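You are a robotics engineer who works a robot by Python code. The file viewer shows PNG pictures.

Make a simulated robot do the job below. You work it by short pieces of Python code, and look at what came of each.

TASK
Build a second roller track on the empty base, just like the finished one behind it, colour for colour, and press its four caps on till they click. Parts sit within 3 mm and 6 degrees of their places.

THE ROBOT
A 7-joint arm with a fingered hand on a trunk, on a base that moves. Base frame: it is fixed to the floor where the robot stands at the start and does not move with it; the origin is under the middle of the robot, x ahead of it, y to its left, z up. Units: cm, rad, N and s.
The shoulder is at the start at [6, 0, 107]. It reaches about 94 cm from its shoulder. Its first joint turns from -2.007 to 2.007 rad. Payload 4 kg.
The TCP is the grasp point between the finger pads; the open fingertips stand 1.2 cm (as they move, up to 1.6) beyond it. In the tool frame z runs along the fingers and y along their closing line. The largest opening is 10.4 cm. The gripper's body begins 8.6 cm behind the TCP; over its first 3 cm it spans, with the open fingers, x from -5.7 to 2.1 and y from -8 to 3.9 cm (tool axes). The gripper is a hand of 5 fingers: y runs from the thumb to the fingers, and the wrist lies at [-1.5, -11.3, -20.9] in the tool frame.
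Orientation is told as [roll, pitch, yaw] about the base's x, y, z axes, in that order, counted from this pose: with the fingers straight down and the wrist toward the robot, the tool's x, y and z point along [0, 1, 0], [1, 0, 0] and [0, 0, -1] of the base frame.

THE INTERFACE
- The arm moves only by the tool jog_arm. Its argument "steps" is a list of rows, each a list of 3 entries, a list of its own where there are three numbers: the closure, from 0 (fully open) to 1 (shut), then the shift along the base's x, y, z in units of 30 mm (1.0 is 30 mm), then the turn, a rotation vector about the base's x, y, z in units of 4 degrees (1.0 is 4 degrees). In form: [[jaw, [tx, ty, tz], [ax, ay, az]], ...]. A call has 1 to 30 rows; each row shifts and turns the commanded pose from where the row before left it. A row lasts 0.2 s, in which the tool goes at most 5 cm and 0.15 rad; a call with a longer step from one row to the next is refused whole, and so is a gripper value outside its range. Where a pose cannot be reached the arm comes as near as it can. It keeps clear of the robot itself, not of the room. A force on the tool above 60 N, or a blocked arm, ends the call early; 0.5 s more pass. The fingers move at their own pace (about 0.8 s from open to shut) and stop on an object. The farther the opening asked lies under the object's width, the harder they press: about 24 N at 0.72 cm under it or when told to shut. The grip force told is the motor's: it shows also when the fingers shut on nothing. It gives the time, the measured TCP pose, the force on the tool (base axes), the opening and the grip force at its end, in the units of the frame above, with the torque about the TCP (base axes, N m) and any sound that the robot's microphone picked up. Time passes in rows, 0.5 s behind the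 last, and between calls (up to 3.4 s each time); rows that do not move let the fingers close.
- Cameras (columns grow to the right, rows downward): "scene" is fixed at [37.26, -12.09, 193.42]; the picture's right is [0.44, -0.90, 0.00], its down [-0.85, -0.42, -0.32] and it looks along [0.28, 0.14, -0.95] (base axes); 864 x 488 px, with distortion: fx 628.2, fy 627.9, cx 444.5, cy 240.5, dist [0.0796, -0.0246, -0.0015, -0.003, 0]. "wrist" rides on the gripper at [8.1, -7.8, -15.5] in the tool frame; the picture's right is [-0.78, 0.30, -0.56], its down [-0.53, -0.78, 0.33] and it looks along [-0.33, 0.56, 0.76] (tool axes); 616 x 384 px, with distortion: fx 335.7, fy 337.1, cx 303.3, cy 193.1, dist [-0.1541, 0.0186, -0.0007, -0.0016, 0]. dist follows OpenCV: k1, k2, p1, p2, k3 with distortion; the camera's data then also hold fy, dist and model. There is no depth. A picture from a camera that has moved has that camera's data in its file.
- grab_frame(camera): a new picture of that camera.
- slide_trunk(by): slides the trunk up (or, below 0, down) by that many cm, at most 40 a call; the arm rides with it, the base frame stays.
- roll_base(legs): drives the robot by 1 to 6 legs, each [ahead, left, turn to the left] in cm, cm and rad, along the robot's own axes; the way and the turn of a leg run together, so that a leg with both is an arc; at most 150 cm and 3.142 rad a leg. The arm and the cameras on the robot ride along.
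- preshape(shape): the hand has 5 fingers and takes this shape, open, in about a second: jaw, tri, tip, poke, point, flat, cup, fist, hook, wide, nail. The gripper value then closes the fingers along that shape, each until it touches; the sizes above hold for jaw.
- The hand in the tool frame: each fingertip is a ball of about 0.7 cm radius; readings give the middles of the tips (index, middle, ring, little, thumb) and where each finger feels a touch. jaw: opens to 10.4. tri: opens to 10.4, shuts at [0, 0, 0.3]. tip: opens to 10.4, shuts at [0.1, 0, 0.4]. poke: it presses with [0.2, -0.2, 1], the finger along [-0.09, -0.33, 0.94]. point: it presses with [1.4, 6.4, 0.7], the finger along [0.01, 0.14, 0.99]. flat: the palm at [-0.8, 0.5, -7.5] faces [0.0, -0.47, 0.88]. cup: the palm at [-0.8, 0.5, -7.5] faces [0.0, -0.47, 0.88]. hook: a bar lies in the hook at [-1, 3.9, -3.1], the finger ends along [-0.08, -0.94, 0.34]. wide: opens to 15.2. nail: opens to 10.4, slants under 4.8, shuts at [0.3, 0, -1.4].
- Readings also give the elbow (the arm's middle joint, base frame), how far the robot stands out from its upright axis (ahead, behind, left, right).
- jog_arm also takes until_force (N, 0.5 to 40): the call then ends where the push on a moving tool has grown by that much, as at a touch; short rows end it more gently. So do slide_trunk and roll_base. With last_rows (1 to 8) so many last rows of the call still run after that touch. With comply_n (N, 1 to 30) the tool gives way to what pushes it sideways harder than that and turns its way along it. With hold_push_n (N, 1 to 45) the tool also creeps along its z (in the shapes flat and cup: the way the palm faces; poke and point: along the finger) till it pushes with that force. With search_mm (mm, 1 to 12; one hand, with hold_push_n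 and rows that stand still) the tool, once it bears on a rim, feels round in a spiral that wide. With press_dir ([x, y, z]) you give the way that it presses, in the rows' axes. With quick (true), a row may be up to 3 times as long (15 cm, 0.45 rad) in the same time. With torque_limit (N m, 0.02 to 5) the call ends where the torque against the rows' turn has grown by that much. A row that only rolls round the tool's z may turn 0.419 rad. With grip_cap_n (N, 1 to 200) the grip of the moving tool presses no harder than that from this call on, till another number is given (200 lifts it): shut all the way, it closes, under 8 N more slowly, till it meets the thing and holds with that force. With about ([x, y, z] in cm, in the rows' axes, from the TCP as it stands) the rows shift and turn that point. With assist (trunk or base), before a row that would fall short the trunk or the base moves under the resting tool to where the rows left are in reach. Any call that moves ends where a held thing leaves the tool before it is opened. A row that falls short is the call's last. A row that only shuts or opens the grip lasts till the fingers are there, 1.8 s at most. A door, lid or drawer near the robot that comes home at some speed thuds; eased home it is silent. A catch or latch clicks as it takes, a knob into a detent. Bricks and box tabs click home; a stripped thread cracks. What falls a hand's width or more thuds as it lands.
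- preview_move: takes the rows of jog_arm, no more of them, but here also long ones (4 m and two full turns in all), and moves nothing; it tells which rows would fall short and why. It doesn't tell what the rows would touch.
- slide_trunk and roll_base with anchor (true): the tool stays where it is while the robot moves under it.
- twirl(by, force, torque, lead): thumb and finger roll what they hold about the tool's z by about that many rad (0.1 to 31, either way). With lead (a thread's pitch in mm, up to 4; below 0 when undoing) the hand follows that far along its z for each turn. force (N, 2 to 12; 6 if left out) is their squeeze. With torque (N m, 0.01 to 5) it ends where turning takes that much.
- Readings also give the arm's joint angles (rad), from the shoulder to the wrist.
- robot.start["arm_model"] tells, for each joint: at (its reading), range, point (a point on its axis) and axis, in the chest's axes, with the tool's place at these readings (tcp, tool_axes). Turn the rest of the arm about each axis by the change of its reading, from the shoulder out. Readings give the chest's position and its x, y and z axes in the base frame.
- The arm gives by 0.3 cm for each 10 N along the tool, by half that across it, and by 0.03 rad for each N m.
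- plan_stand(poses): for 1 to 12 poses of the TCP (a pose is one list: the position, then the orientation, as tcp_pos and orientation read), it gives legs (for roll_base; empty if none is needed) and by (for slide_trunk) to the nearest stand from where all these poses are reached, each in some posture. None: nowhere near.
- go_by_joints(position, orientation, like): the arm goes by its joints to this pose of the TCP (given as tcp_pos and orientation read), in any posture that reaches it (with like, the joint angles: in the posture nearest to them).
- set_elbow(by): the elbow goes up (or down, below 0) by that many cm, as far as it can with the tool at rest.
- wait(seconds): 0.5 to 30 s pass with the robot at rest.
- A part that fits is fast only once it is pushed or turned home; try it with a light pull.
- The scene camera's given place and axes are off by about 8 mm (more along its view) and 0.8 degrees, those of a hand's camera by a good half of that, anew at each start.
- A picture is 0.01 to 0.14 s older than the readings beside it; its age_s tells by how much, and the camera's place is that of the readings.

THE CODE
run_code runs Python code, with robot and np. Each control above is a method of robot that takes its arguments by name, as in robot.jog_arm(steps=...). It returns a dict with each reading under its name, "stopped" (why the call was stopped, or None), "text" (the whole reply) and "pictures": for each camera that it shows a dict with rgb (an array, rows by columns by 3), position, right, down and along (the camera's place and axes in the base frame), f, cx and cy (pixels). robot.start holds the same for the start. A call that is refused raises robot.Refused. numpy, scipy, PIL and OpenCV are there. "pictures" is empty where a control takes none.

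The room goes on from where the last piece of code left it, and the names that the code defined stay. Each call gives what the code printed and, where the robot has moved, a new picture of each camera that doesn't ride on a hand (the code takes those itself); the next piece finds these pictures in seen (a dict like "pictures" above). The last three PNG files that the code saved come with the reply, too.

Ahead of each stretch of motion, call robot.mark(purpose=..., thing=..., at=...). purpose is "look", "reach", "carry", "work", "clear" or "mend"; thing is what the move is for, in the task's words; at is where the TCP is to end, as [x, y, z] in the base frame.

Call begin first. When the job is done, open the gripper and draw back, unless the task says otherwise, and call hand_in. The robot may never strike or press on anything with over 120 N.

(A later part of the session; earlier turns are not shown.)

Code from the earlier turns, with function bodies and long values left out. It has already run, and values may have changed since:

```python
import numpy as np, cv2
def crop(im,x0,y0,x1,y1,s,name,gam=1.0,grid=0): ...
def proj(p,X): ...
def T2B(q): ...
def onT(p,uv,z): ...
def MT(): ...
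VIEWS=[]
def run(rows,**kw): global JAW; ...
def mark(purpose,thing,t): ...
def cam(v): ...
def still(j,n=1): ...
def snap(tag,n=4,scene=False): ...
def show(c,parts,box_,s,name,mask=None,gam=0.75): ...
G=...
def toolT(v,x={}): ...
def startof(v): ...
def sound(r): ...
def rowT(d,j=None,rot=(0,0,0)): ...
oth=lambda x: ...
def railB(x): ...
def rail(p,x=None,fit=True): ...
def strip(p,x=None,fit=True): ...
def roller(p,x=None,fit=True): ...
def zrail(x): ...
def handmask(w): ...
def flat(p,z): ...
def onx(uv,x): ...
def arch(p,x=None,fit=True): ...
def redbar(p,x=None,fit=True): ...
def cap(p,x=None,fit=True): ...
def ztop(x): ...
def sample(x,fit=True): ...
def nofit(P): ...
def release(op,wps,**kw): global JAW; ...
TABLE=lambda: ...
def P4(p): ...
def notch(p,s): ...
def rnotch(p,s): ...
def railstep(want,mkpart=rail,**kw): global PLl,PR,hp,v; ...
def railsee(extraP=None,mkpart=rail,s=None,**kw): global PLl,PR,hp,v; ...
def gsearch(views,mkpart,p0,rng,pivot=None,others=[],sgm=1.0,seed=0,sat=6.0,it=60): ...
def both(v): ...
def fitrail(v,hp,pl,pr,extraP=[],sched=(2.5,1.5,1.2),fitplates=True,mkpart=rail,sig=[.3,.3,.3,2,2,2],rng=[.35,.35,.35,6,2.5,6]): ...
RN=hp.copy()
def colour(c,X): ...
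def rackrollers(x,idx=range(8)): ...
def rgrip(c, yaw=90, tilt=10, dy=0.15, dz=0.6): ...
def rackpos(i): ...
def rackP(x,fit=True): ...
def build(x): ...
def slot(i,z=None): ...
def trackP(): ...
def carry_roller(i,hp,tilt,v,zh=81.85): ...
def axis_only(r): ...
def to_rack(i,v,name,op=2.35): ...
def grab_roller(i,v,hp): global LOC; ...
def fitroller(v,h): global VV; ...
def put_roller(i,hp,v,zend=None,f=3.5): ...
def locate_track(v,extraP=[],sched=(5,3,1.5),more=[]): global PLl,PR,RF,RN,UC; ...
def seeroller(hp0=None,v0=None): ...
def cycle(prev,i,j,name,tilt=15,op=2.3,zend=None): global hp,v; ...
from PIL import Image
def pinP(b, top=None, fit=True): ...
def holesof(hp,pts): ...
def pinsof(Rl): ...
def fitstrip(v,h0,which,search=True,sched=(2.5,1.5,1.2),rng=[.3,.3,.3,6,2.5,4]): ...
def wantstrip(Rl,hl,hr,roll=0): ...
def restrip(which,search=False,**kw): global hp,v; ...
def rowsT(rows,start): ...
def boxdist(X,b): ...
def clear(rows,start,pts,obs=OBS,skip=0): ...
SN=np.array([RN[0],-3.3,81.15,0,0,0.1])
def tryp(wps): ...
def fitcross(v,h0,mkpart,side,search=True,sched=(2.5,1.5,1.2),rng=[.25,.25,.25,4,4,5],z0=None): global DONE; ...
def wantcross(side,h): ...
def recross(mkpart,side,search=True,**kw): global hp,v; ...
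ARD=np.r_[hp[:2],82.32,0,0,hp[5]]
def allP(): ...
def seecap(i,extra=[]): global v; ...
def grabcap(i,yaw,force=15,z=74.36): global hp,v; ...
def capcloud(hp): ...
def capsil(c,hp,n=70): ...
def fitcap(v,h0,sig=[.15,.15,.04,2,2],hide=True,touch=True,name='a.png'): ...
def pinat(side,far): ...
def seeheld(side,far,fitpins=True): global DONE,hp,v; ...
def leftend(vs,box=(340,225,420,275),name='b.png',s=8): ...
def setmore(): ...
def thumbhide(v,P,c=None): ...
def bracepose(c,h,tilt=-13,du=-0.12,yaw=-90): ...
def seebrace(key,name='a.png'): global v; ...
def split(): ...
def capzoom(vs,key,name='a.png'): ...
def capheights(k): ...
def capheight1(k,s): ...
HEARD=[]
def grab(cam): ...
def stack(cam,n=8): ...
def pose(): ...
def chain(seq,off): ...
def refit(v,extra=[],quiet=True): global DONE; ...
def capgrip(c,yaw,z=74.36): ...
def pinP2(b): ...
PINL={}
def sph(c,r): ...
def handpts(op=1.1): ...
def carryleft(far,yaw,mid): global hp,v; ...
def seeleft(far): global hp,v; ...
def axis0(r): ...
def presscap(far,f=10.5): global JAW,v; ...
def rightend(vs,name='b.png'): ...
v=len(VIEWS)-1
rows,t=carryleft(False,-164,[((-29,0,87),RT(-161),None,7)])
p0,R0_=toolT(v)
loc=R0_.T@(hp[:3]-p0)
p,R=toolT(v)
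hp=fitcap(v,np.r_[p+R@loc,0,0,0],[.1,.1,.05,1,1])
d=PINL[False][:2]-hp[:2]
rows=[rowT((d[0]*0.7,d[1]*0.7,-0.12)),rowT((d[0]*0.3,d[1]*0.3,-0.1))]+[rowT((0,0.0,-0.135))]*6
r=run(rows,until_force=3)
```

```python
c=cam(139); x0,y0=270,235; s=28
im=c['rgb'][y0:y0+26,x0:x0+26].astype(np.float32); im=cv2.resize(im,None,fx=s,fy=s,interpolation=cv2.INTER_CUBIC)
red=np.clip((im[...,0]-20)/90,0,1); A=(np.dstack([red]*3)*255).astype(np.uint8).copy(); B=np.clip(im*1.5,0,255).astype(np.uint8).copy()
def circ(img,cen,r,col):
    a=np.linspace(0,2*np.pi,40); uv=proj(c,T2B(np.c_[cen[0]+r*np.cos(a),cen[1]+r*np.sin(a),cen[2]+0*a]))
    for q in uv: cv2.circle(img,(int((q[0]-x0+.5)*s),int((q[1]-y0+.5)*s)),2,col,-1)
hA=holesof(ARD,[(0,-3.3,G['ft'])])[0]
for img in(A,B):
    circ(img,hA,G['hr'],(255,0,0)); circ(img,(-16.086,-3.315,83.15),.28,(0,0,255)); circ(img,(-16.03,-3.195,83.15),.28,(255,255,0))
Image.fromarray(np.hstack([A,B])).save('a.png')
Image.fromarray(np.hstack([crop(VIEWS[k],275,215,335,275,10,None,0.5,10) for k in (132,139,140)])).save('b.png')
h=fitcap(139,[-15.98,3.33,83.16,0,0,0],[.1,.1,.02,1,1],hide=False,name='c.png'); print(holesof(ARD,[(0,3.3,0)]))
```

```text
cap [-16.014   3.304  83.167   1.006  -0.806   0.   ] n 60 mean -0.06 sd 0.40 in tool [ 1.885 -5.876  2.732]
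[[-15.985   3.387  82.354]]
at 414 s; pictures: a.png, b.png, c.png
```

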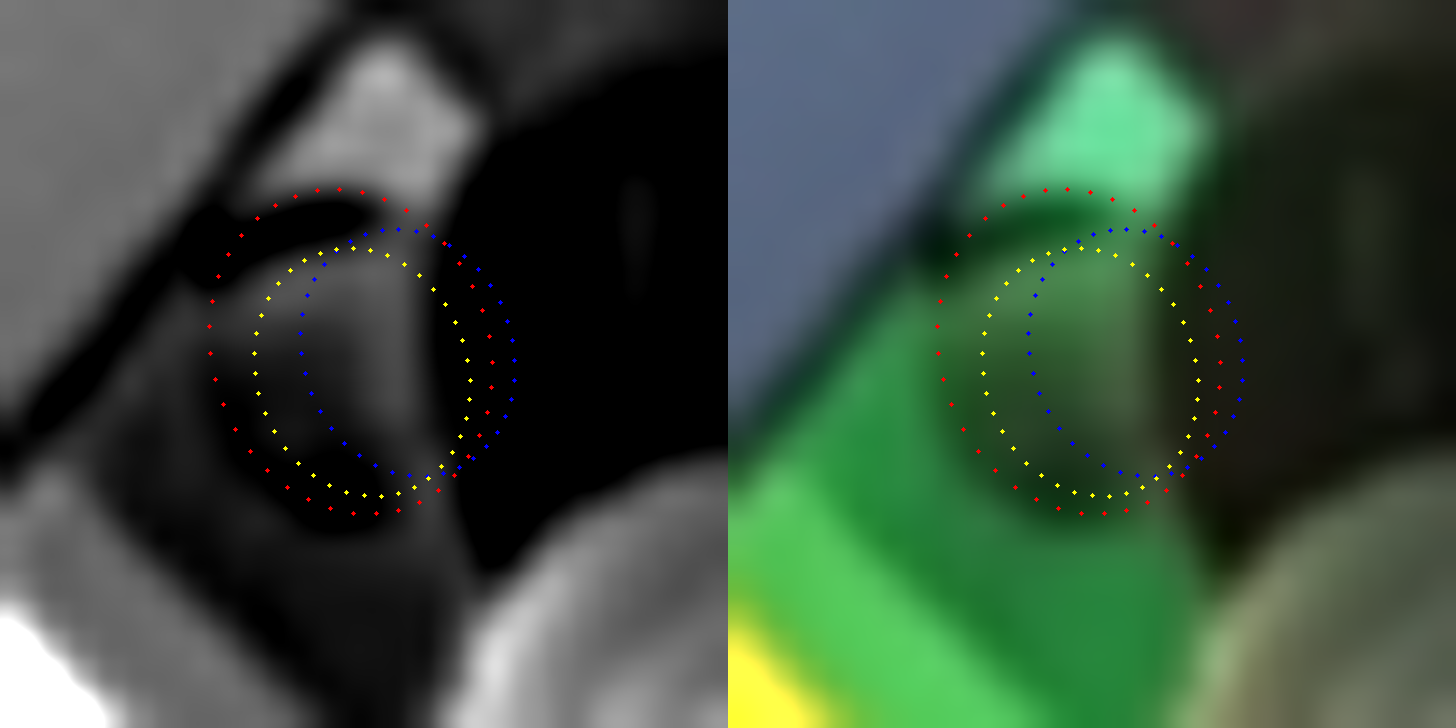

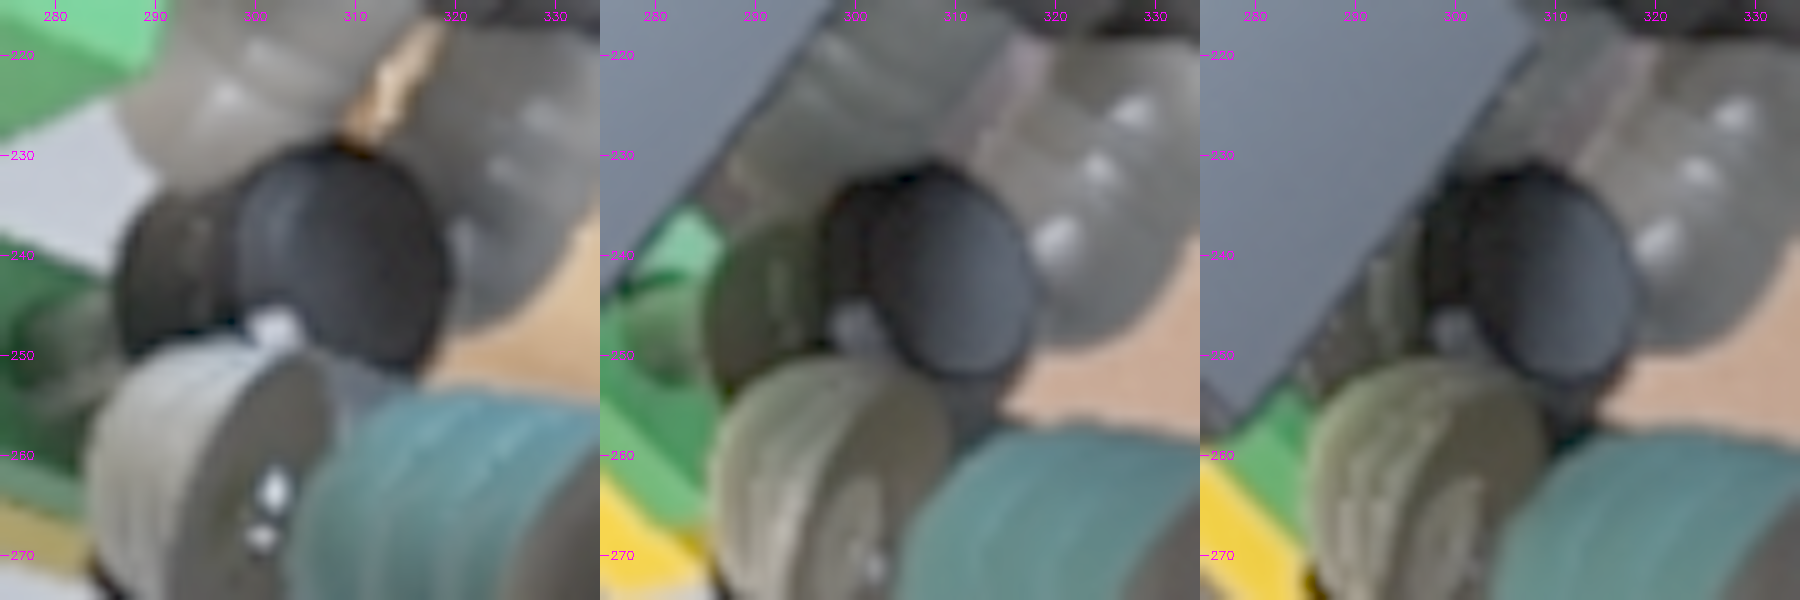

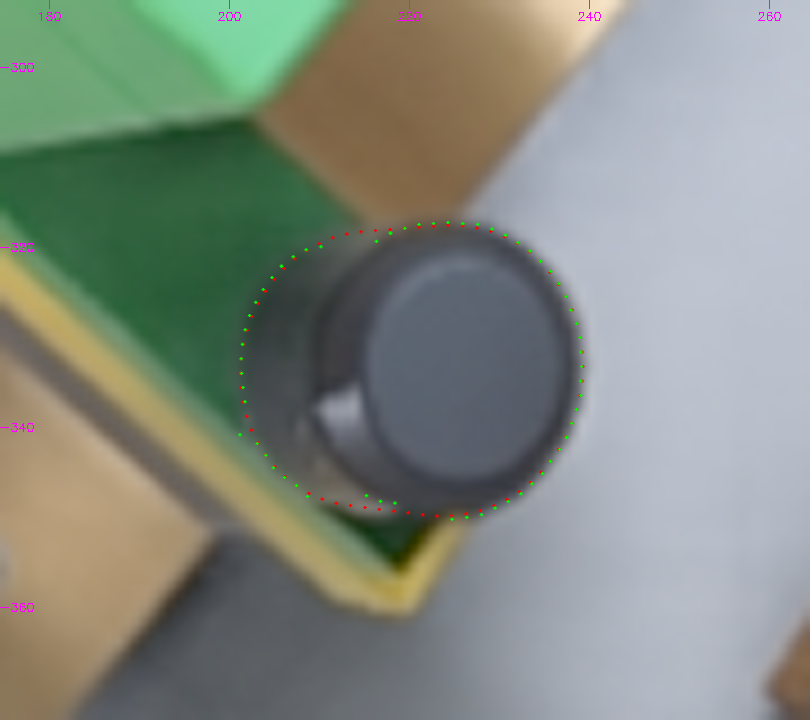

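```python
refit(140,nofit([cap(hp)]),quiet=False)
c=cam(140); x0,y0=294,226; s=24
im=cv2.resize(c['rgb'][y0:y0+32,x0:x0+32].astype(np.float32),None,fx=s,fy=s,interpolation=cv2.INTER_CUBIC); B=np.clip((im-15)*2.2,0,255).astype(np.uint8).copy()
for z in (85.33,85.41): print(z,onT(c,np.array([310.0,242.3]),z))
cen=onT(c,np.array([310.0,242.3]),85.41).ravel(); circ(B,cen,0.58,(255,0,0)); Image.fromarray(B).save('a.png')
print('arch hole',holesof(ARD,[(0,-3.3,0)])[0],'strip hole',holesof(SN,[(-16,0,0)])[0],'rail',pinsof(RN)[0],toolT(140)[0])
```

```text
edges [(1207, 0.25), (1185, 0.32)]
   rf [-0.045  3.301 77.361  1.021  0.041 -0.043] +- [0.048 0.009 0.01  0.59  0.02  0.039]
   rn [-0.088 -3.274 77.366 -0.276  0.018 -0.084] +- [0.021 0.012 0.01  0.546 0.02  0.041]
   sf [ 0.083  3.343 81.141  0.173  0.001 -0.068] +- [0.029 0.01  0.01  0.094 0.01  0.04 ]
   sn [ 0.042 -3.272 81.147 -0.137 -0.    -0.043] +- [0.034 0.012 0.01  0.096 0.01  0.044]
   ar [-16.001   0.099  82.343   0.374   0.316  -0.17 ] +- [0.011 0.01  0.017 0.075 0.078 0.067]
   rb [15.98  -0.018 82.321  0.02  -0.054 -0.535] +- [0.034 0.054 0.02  0.199 0.199 0.494]
85.33 [-16.031  -3.276  85.33 ]
85.41 [-16.002  -3.221  85.41 ]
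arch hole [-16.011  -3.201  82.322] strip hole [-15.958  -3.259  81.147] rail [-16.086  -3.218  83.966] [-15.904  -3.011  85.362]
at 414 s; pictures: a.png
```

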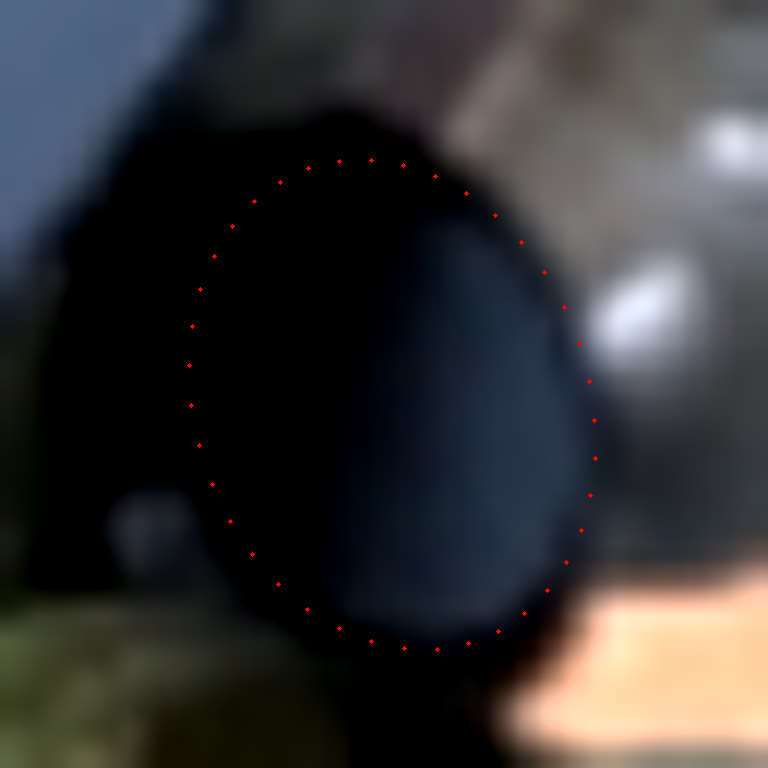

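```python
mark('mend','black cap',toolT(v)[0]+[0.05,0.08,-0.5])
rows=[rowT((0.05,0.085,0.05))]+[rowT((0,0.0,-0.11))]*5
r=run(rows,until_force=3.5); print(sound(r))
PINL[False]=np.array([-16.02,-3.2,83.97]); seeleft(False)
```

```text
t 415.6 T [-15.71  -3.07  85.34] ang [-164.04    0.04    0.28] F [ 0.1 -0.1  0.9] Tq [ 0.03 -0.   -0.02] open 0.85 grip 10.9 stop stopped in row 5: the force on the tool changed by as much as was asked; the commanded pose now lies on the row's line, as far along as the tool got {'touch': [[0.52, 0.65, 0.32], [-0.58, 0.67, 0.37], None, None, [-0.1, -0.67, 0.26]]}
["stopped in row 5: the force on the tool changed by as much as was asked; the commanded pose now lies on the row's line, as far along as the tool got"]
view 141
edges [(1444, 0.38)]
  dv [-0.056  0.161 -0.172 -1.174  5.294  0.795] tool [-15.87   -2.973  85.352]
expected [-16.055  -3.238  83.854   0.017   1.112   0.   ]
cap [-16.066  -3.267  83.835  -0.345   1.263   0.   ] n 30 mean 0.18 sd 0.49 in tool [-0.269  0.235  1.516]
cap-pin [-0.046 -0.067 -0.135] tool [-15.87   -2.973  85.352]
at 416 s; pictures: scene, a.png, b.png
```

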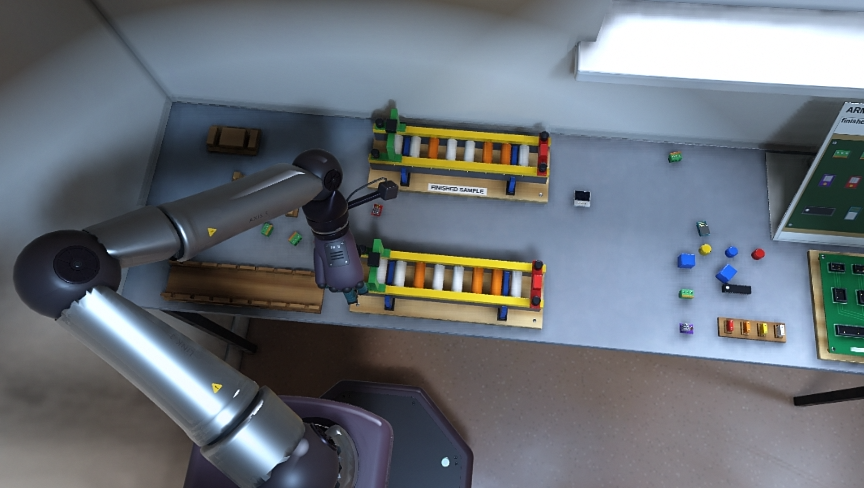

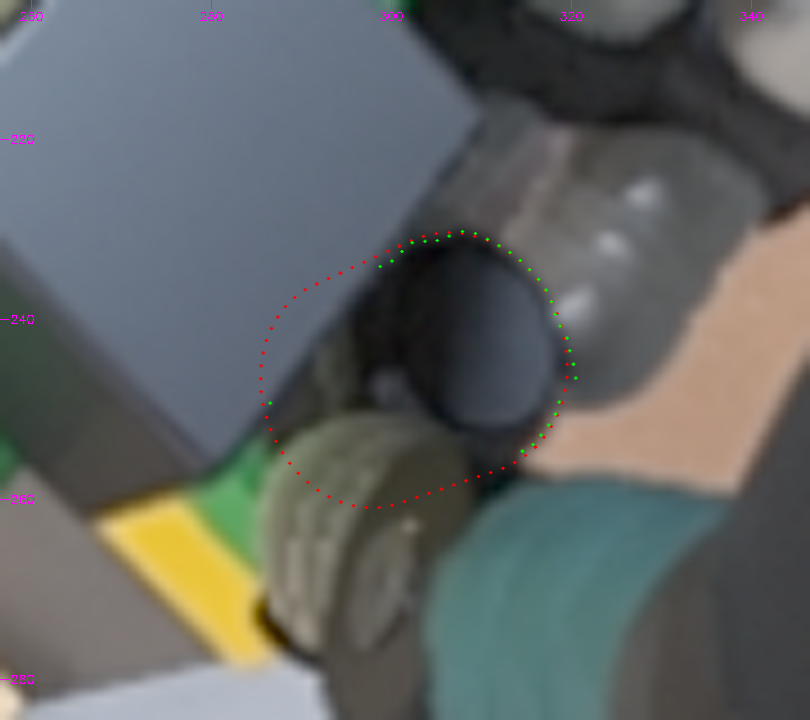

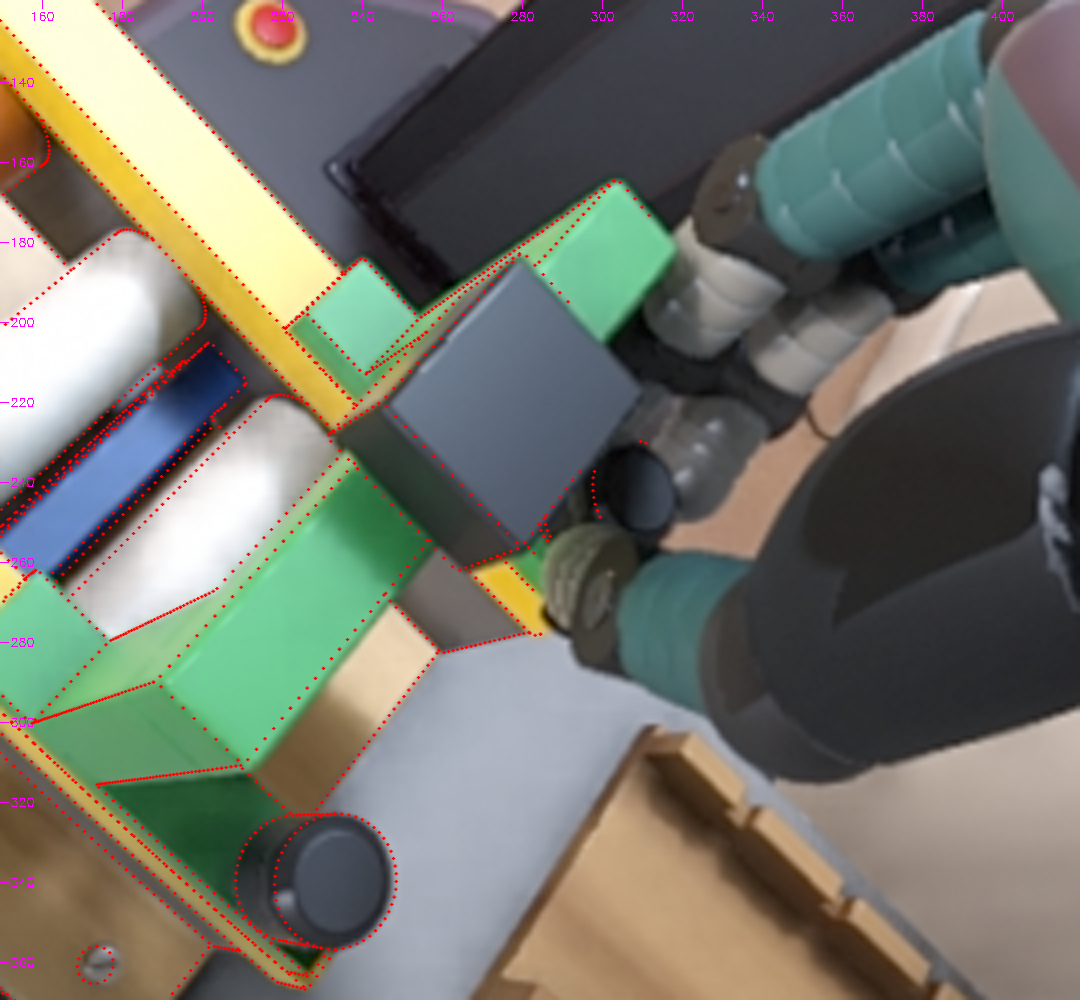

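```python
rows=[rowT((0.01,0.03,-0.08))]+[rowT((0,0.0,-0.08))]*4+still(1.0,4)
r=run(rows); print(sound(r)); print('mean F (T)',MT()@np.array(r['mean force']),'Tq',MT()@np.array(r['ft_torque']))
seeleft(False)
```

```text
t 417.4 T [-15.76  -2.99  85.22] ang [-164.01   -0.17    0.1 ] F [-0.5  0.1  7.5] Tq [-0.04  0.01  0.  ] open 0.81 grip 11.4 stop None {'mean force': [-0.86, 0.61, 8.24], 'touch': [[0.49, 0.61, 0.27], [-0.44, 0.73, 0.54], None, None, [-0.09, -0.62, 0.17]]}
[]
mean F (T) [-0.87  -0.595  8.24 ] Tq [-0.038  0.014  0.   ]
view 142
edges [(1558, 0.38)]
  dv [-0.125  0.049 -0.065 -0.038  3.391  1.995] tool [-15.873  -2.938  85.197]
expected [-16.068  -3.239  83.682  -0.6     1.232   0.   ]
cap [-16.08   -3.27   83.689  -0.426   1.644   0.   ] n 27 mean 0.08 sd 0.39 in tool [-0.289  0.261  1.509]
cap-pin [-0.06  -0.07  -0.281] tool [-15.873  -2.938  85.197]
at 417 s; pictures: scene, a.png, b.png
```

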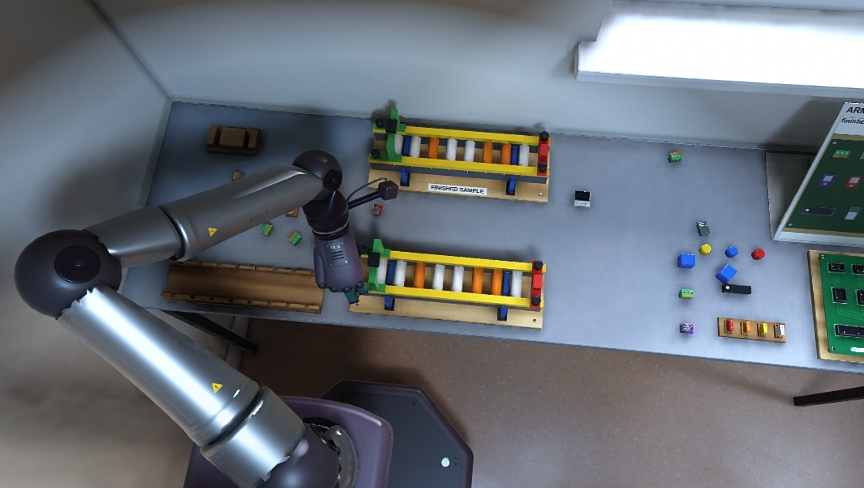

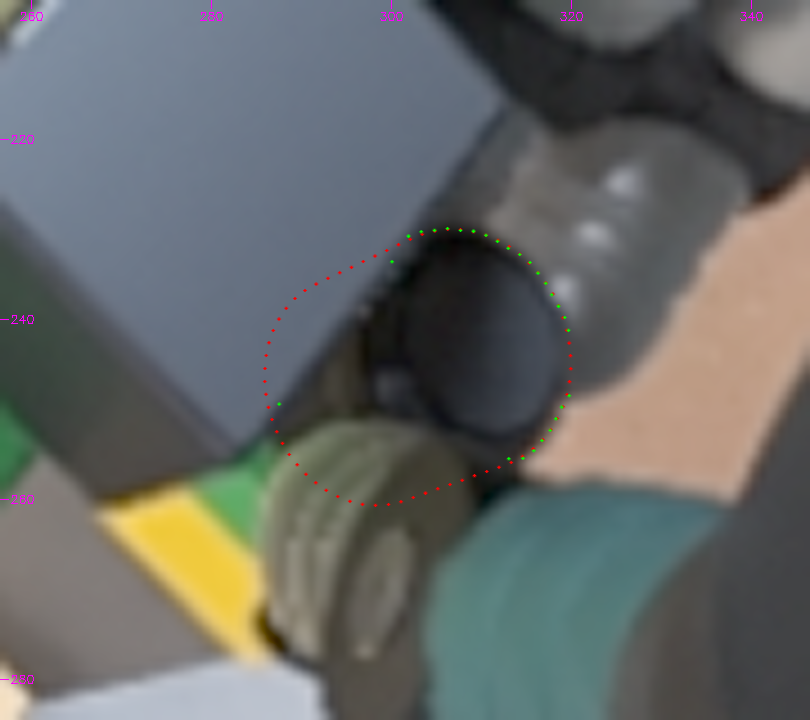

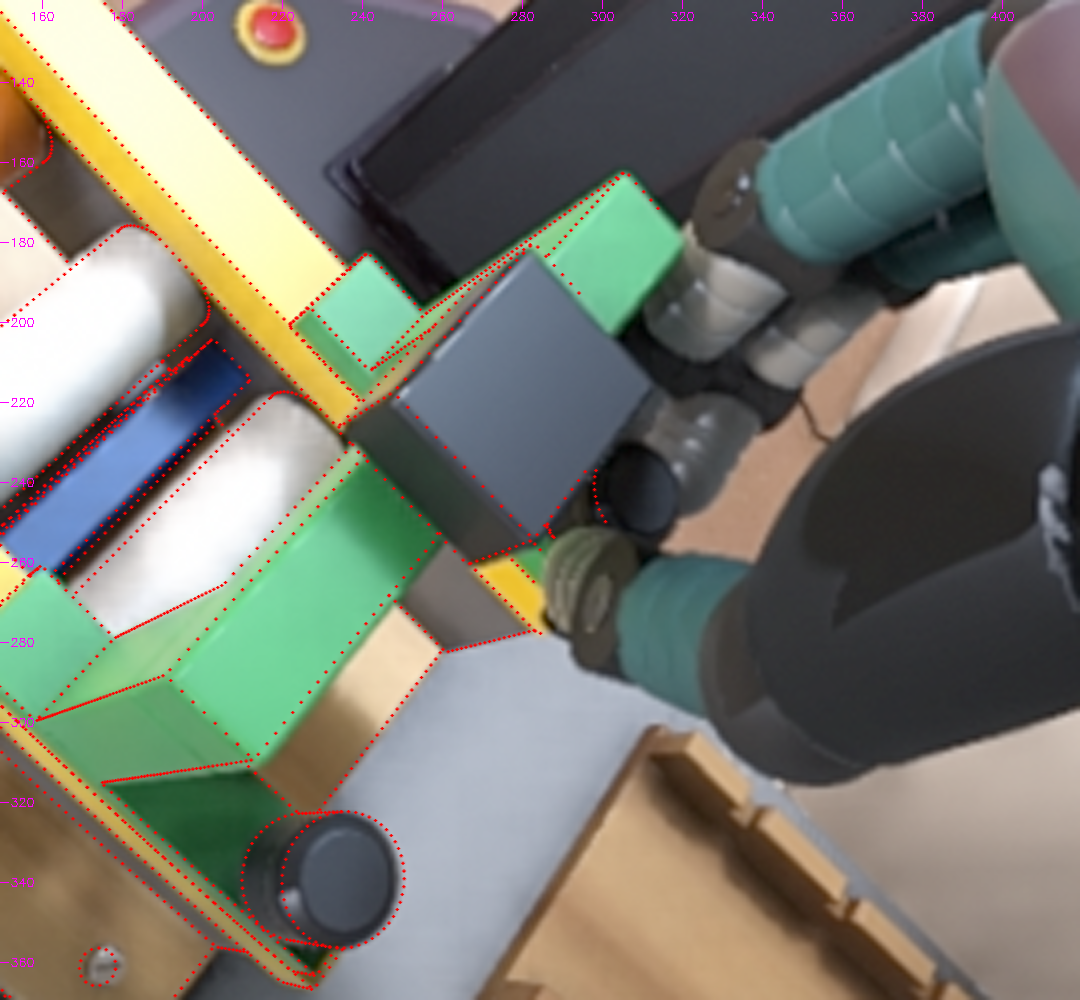

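```python
rows=[rowT((0,0,0.3)),rowT((-0.03,-0.05,0.25)),rowT((-0.065,-0.12,0.1))]
r=run(rows); print(sound(r))
p,R=toolT(v); hp=np.r_[p+R@[-0.14,0.13,1.32],0,0,0]; PINL[False]=np.array([-16.055,-3.25,84.03]); seeleft(False)
refit(v,nofit([cap(hp)]),quiet=True); print('arch hole',holesof(ARD,[(0,-3.3,0)])[0],'strip hole',holesof(SN,[(-16,0,0)])[0],'rail',pinsof(RN)[0],toolT(v)[0])
Image.fromarray(np.hstack([crop(VIEWS[k],275,215,335,275,10,None,0.5,10) for k in (139,142,v)])).save('c.png')
```

```text
t 418.5 T [-15.83  -3.09  85.53] ang [-163.91   -0.06    0.08] F [ 0.4  0.5 -0.1] Tq [-0.02 -0.02  0.  ] open 0.8 grip 11.4 stop None {'touch': [[0.59, 0.62, 0.37], [-0.46, 0.76, 0.34], None, None, [-0.09, -0.71, 0.25]]}
[]
view 143
edges [(1566, 0.35)]
  dv [-0.039  0.045 -0.053  0.497  2.017  1.174] tool [-15.991  -3.039  85.572]
expected [-16.09   -3.203  84.252   0.07   -0.049   0.   ]
cap [-16.114  -3.15   84.215  -0.63    2.931   0.   ] n 42 mean 0.16 sd 0.43 in tool [-0.148  0.073  1.358]
cap-pin [-0.059  0.1    0.185] tool [-15.991  -3.039  85.572]
arch hole [-15.993  -3.201  82.33 ] strip hole [-15.954  -3.242  81.146] rail [-16.075  -3.185  83.964] [-15.973  -3.037  85.562]
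at 418 s; pictures: scene, a.png, b.png, c.png
```

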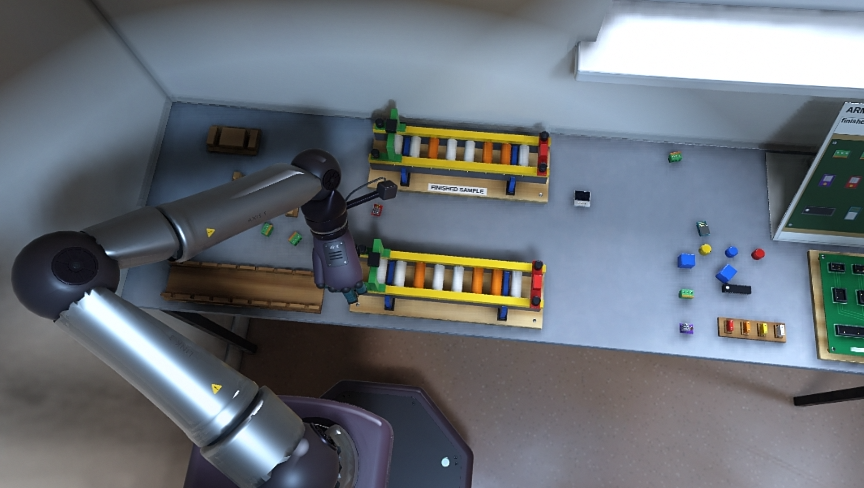

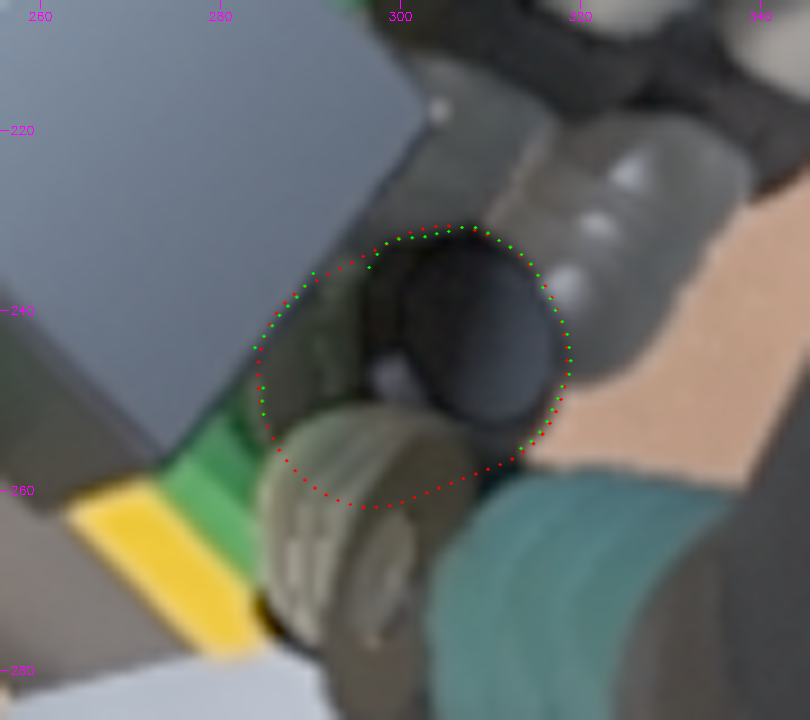

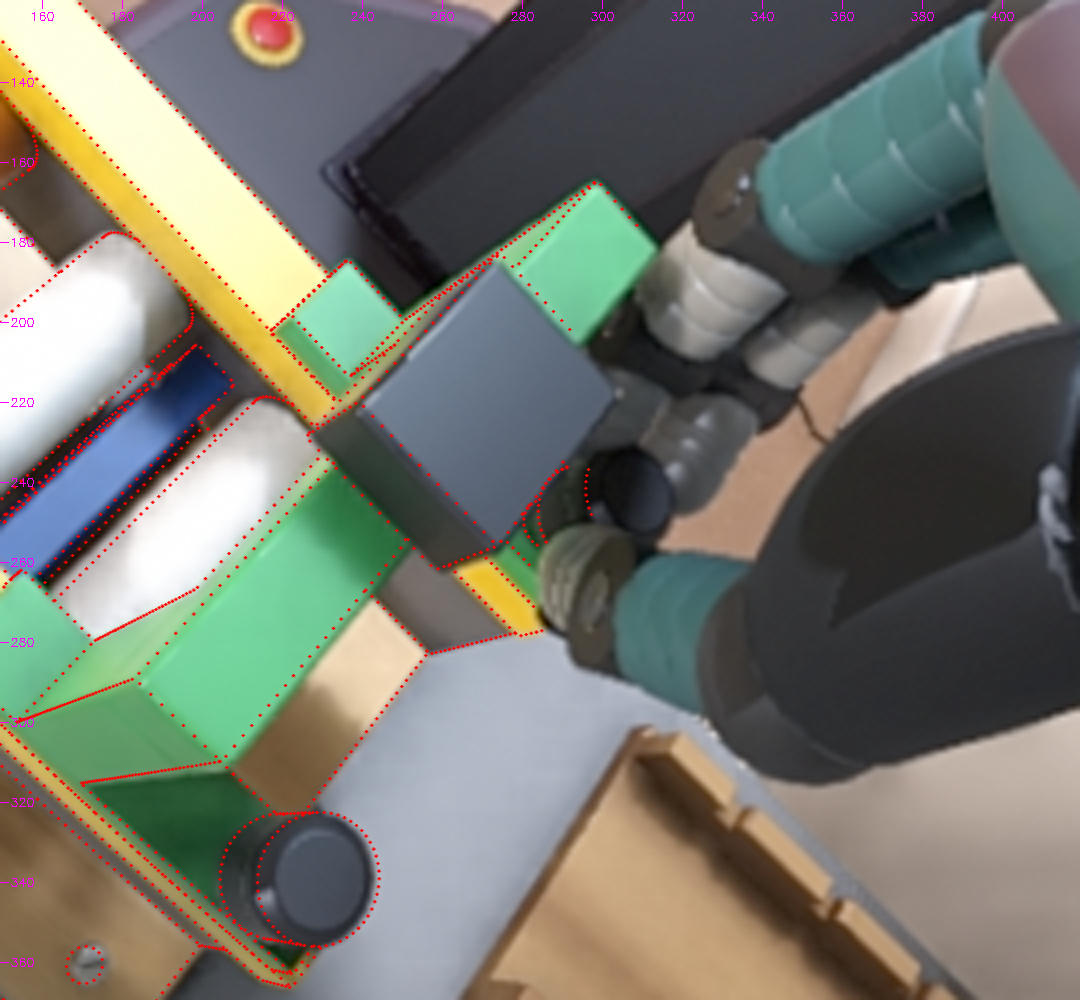

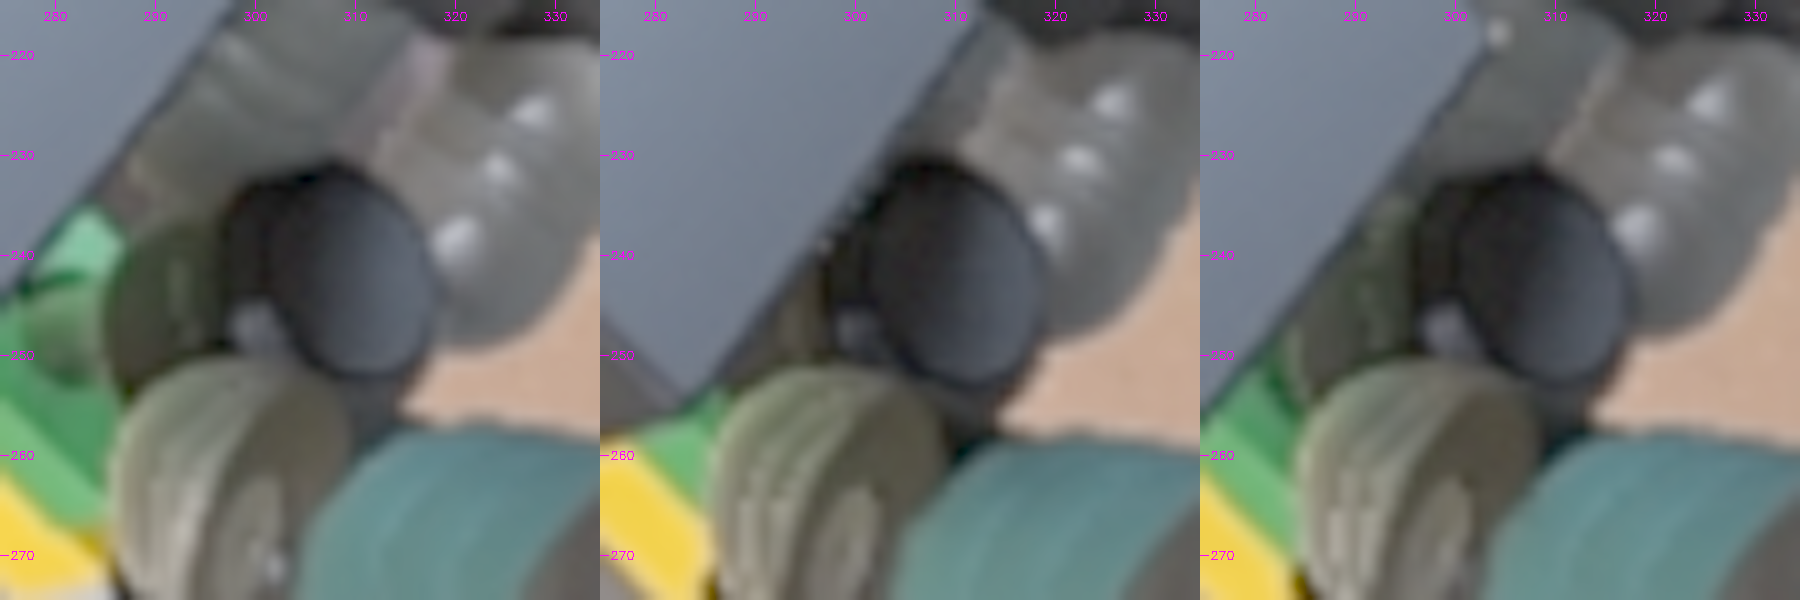

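```python
rows=[rowT((0.04,-0.11,-0.06))]+[rowT((0,0.0,-0.12))]*6
r=run(rows,until_force=4); print(sound(r))
seeleft(False)
```

```text
t 420.3 T [-15.77  -3.26  84.91] ang [-164.07   -0.15    0.1 ] F [-1.5  0.   0.9] Tq [0.   0.03 0.02] open 0.8 grip 10.3 stop None {'touch': [[0.44, 0.62, 0.38], [-0.5, 0.69, 0.43], None, None, [-0.02, -0.7, 0.27]]}
[]
view 144
edges [(1534, 0.33)]
  dv [-0.086  0.148 -0.07  -1.031  3.692  2.022] tool [-15.964  -3.191  84.836]
expected [-16.106  -3.305  83.489  -0.616   2.994   0.   ]
cap [-16.089  -3.308  83.481  -0.954   3.345   0.   ] n 25 mean 0.02 sd 0.32 in tool [-0.152  0.078  1.354]
cap-pin [-0.034 -0.058 -0.549] tool [-15.964  -3.191  84.836]
at 420 s; pictures: scene, a.png, b.png
```

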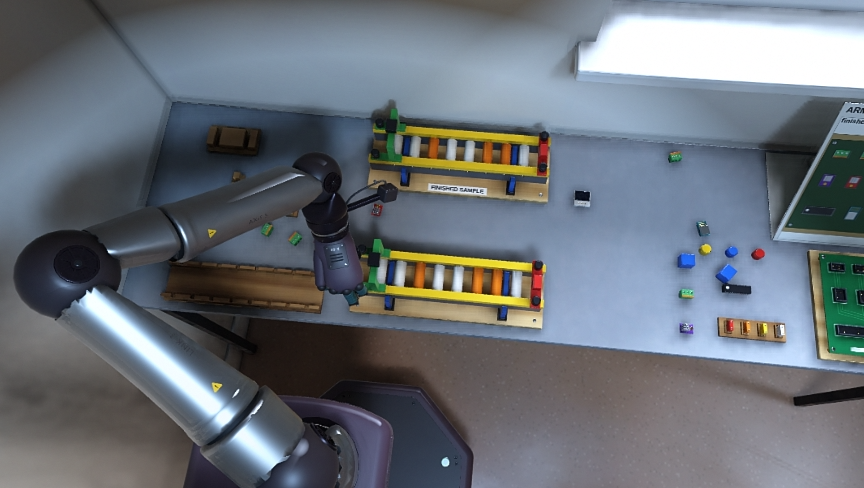

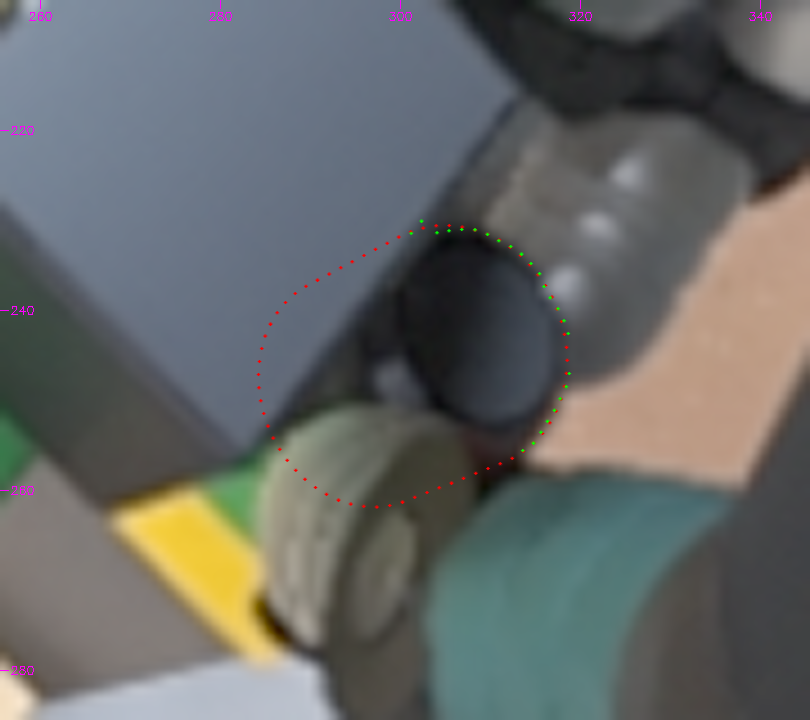

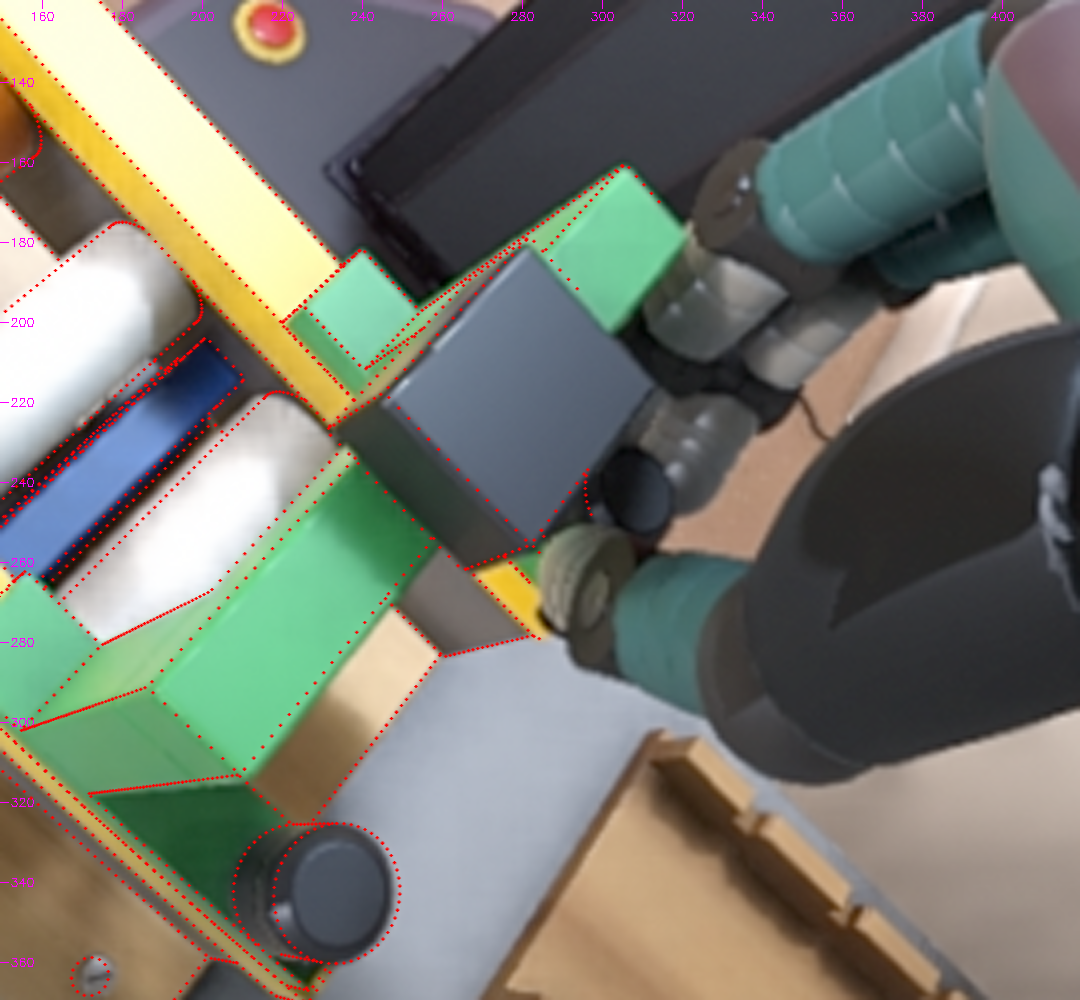

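```python
PINL[False]=np.array([-16.06,-3.29,84.0])
h=presscap(False)
```

```text
t 423.2 T [-15.82  -3.09  85.9 ] ang [-164.08   -0.12    0.09] F [-0.2 -0.5  0.7] Tq [ 0.02 -0.02 -0.01] open 0.01 grip 9.1 stop None {}
[] [[0.97, 0.51, 0.43], [-0.94, 0.54, 0.4], [-2.51, -0.68, -5.89], [-3.55, -0.84, -6.47], [0.07, -0.32, 0.23]]
view 145
edges [(1573, 0.35)]
  dv [-0.008  0.237 -0.001 -2.064  3.399  1.495] tool [-16.065  -3.048  85.841]
cap [-16.065  -3.286  83.242  -0.049  -0.124   0.   ] n 17 mean 0.03 sd 0.55 in tool [-0.066  0.231  2.599]
at 424 s; pictures: scene, a.png
```

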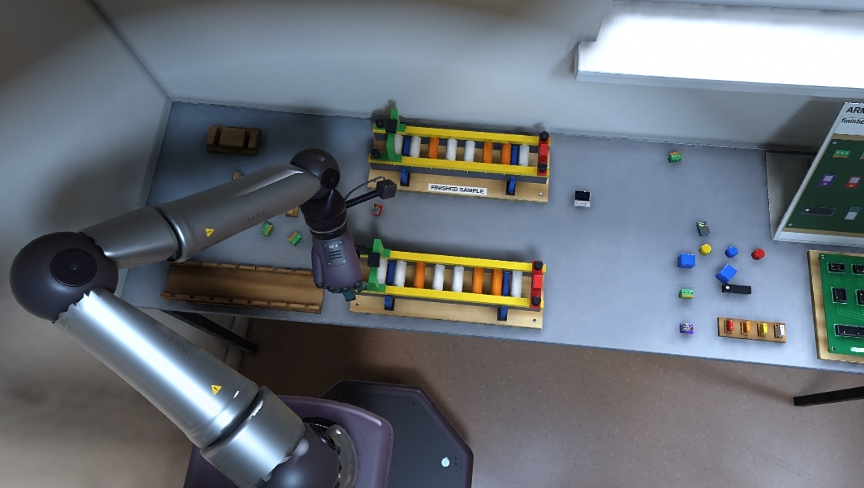

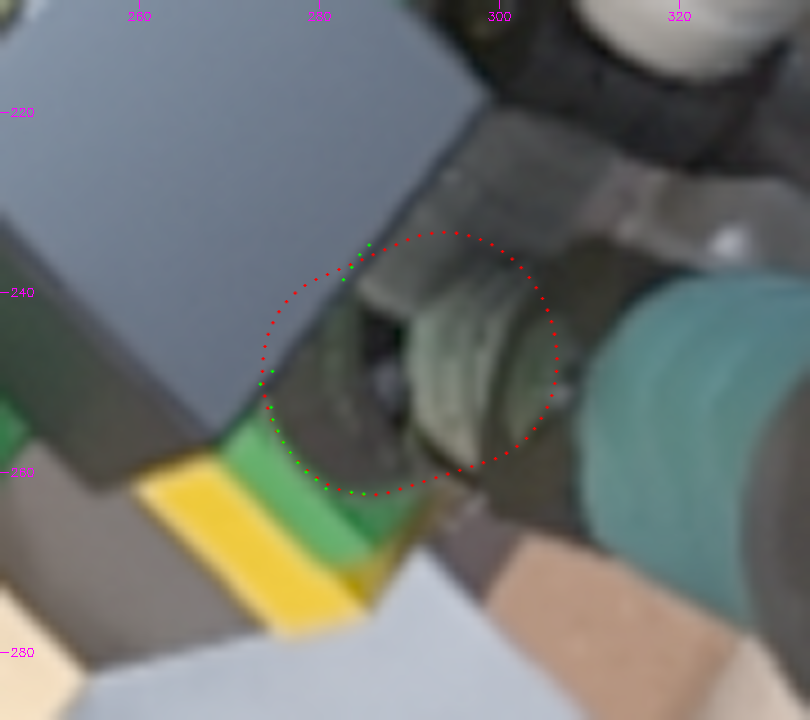

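```python
vb=v
r=run([rowT((0,0.0,-0.13))]+[rowT((0.025,0,-0.11))]*7+still(1.0,2),until_force=11); print(sound(r))
snap('press',4,True); v=len(VIEWS)-1; rightend([vb,v]); crop(VIEWS[v],240,190,360,300,7,'a.png',0.6); print(HEARD)
```

```text
t 425.9 T [-15.78  -3.    85.71] ang [-164.04   -0.06    0.12] F [-0.4  0.1  5.9] Tq [-0.03  0.04  0.02] open 0.01 grip 7.7 stop stopped in row 9: the force on the tool changed by as much as was asked; the commanded pose now lies on the row's line, as far along as the tool got {'heard': 'snap'}
['heard: snap', "stopped in row 9: the force on the tool changed by as much as was asked; the commanded pose now lies on the row's line, as far along as the tool got"]
view 146
[]
at 426 s; pictures: scene, b.png, a.png
```

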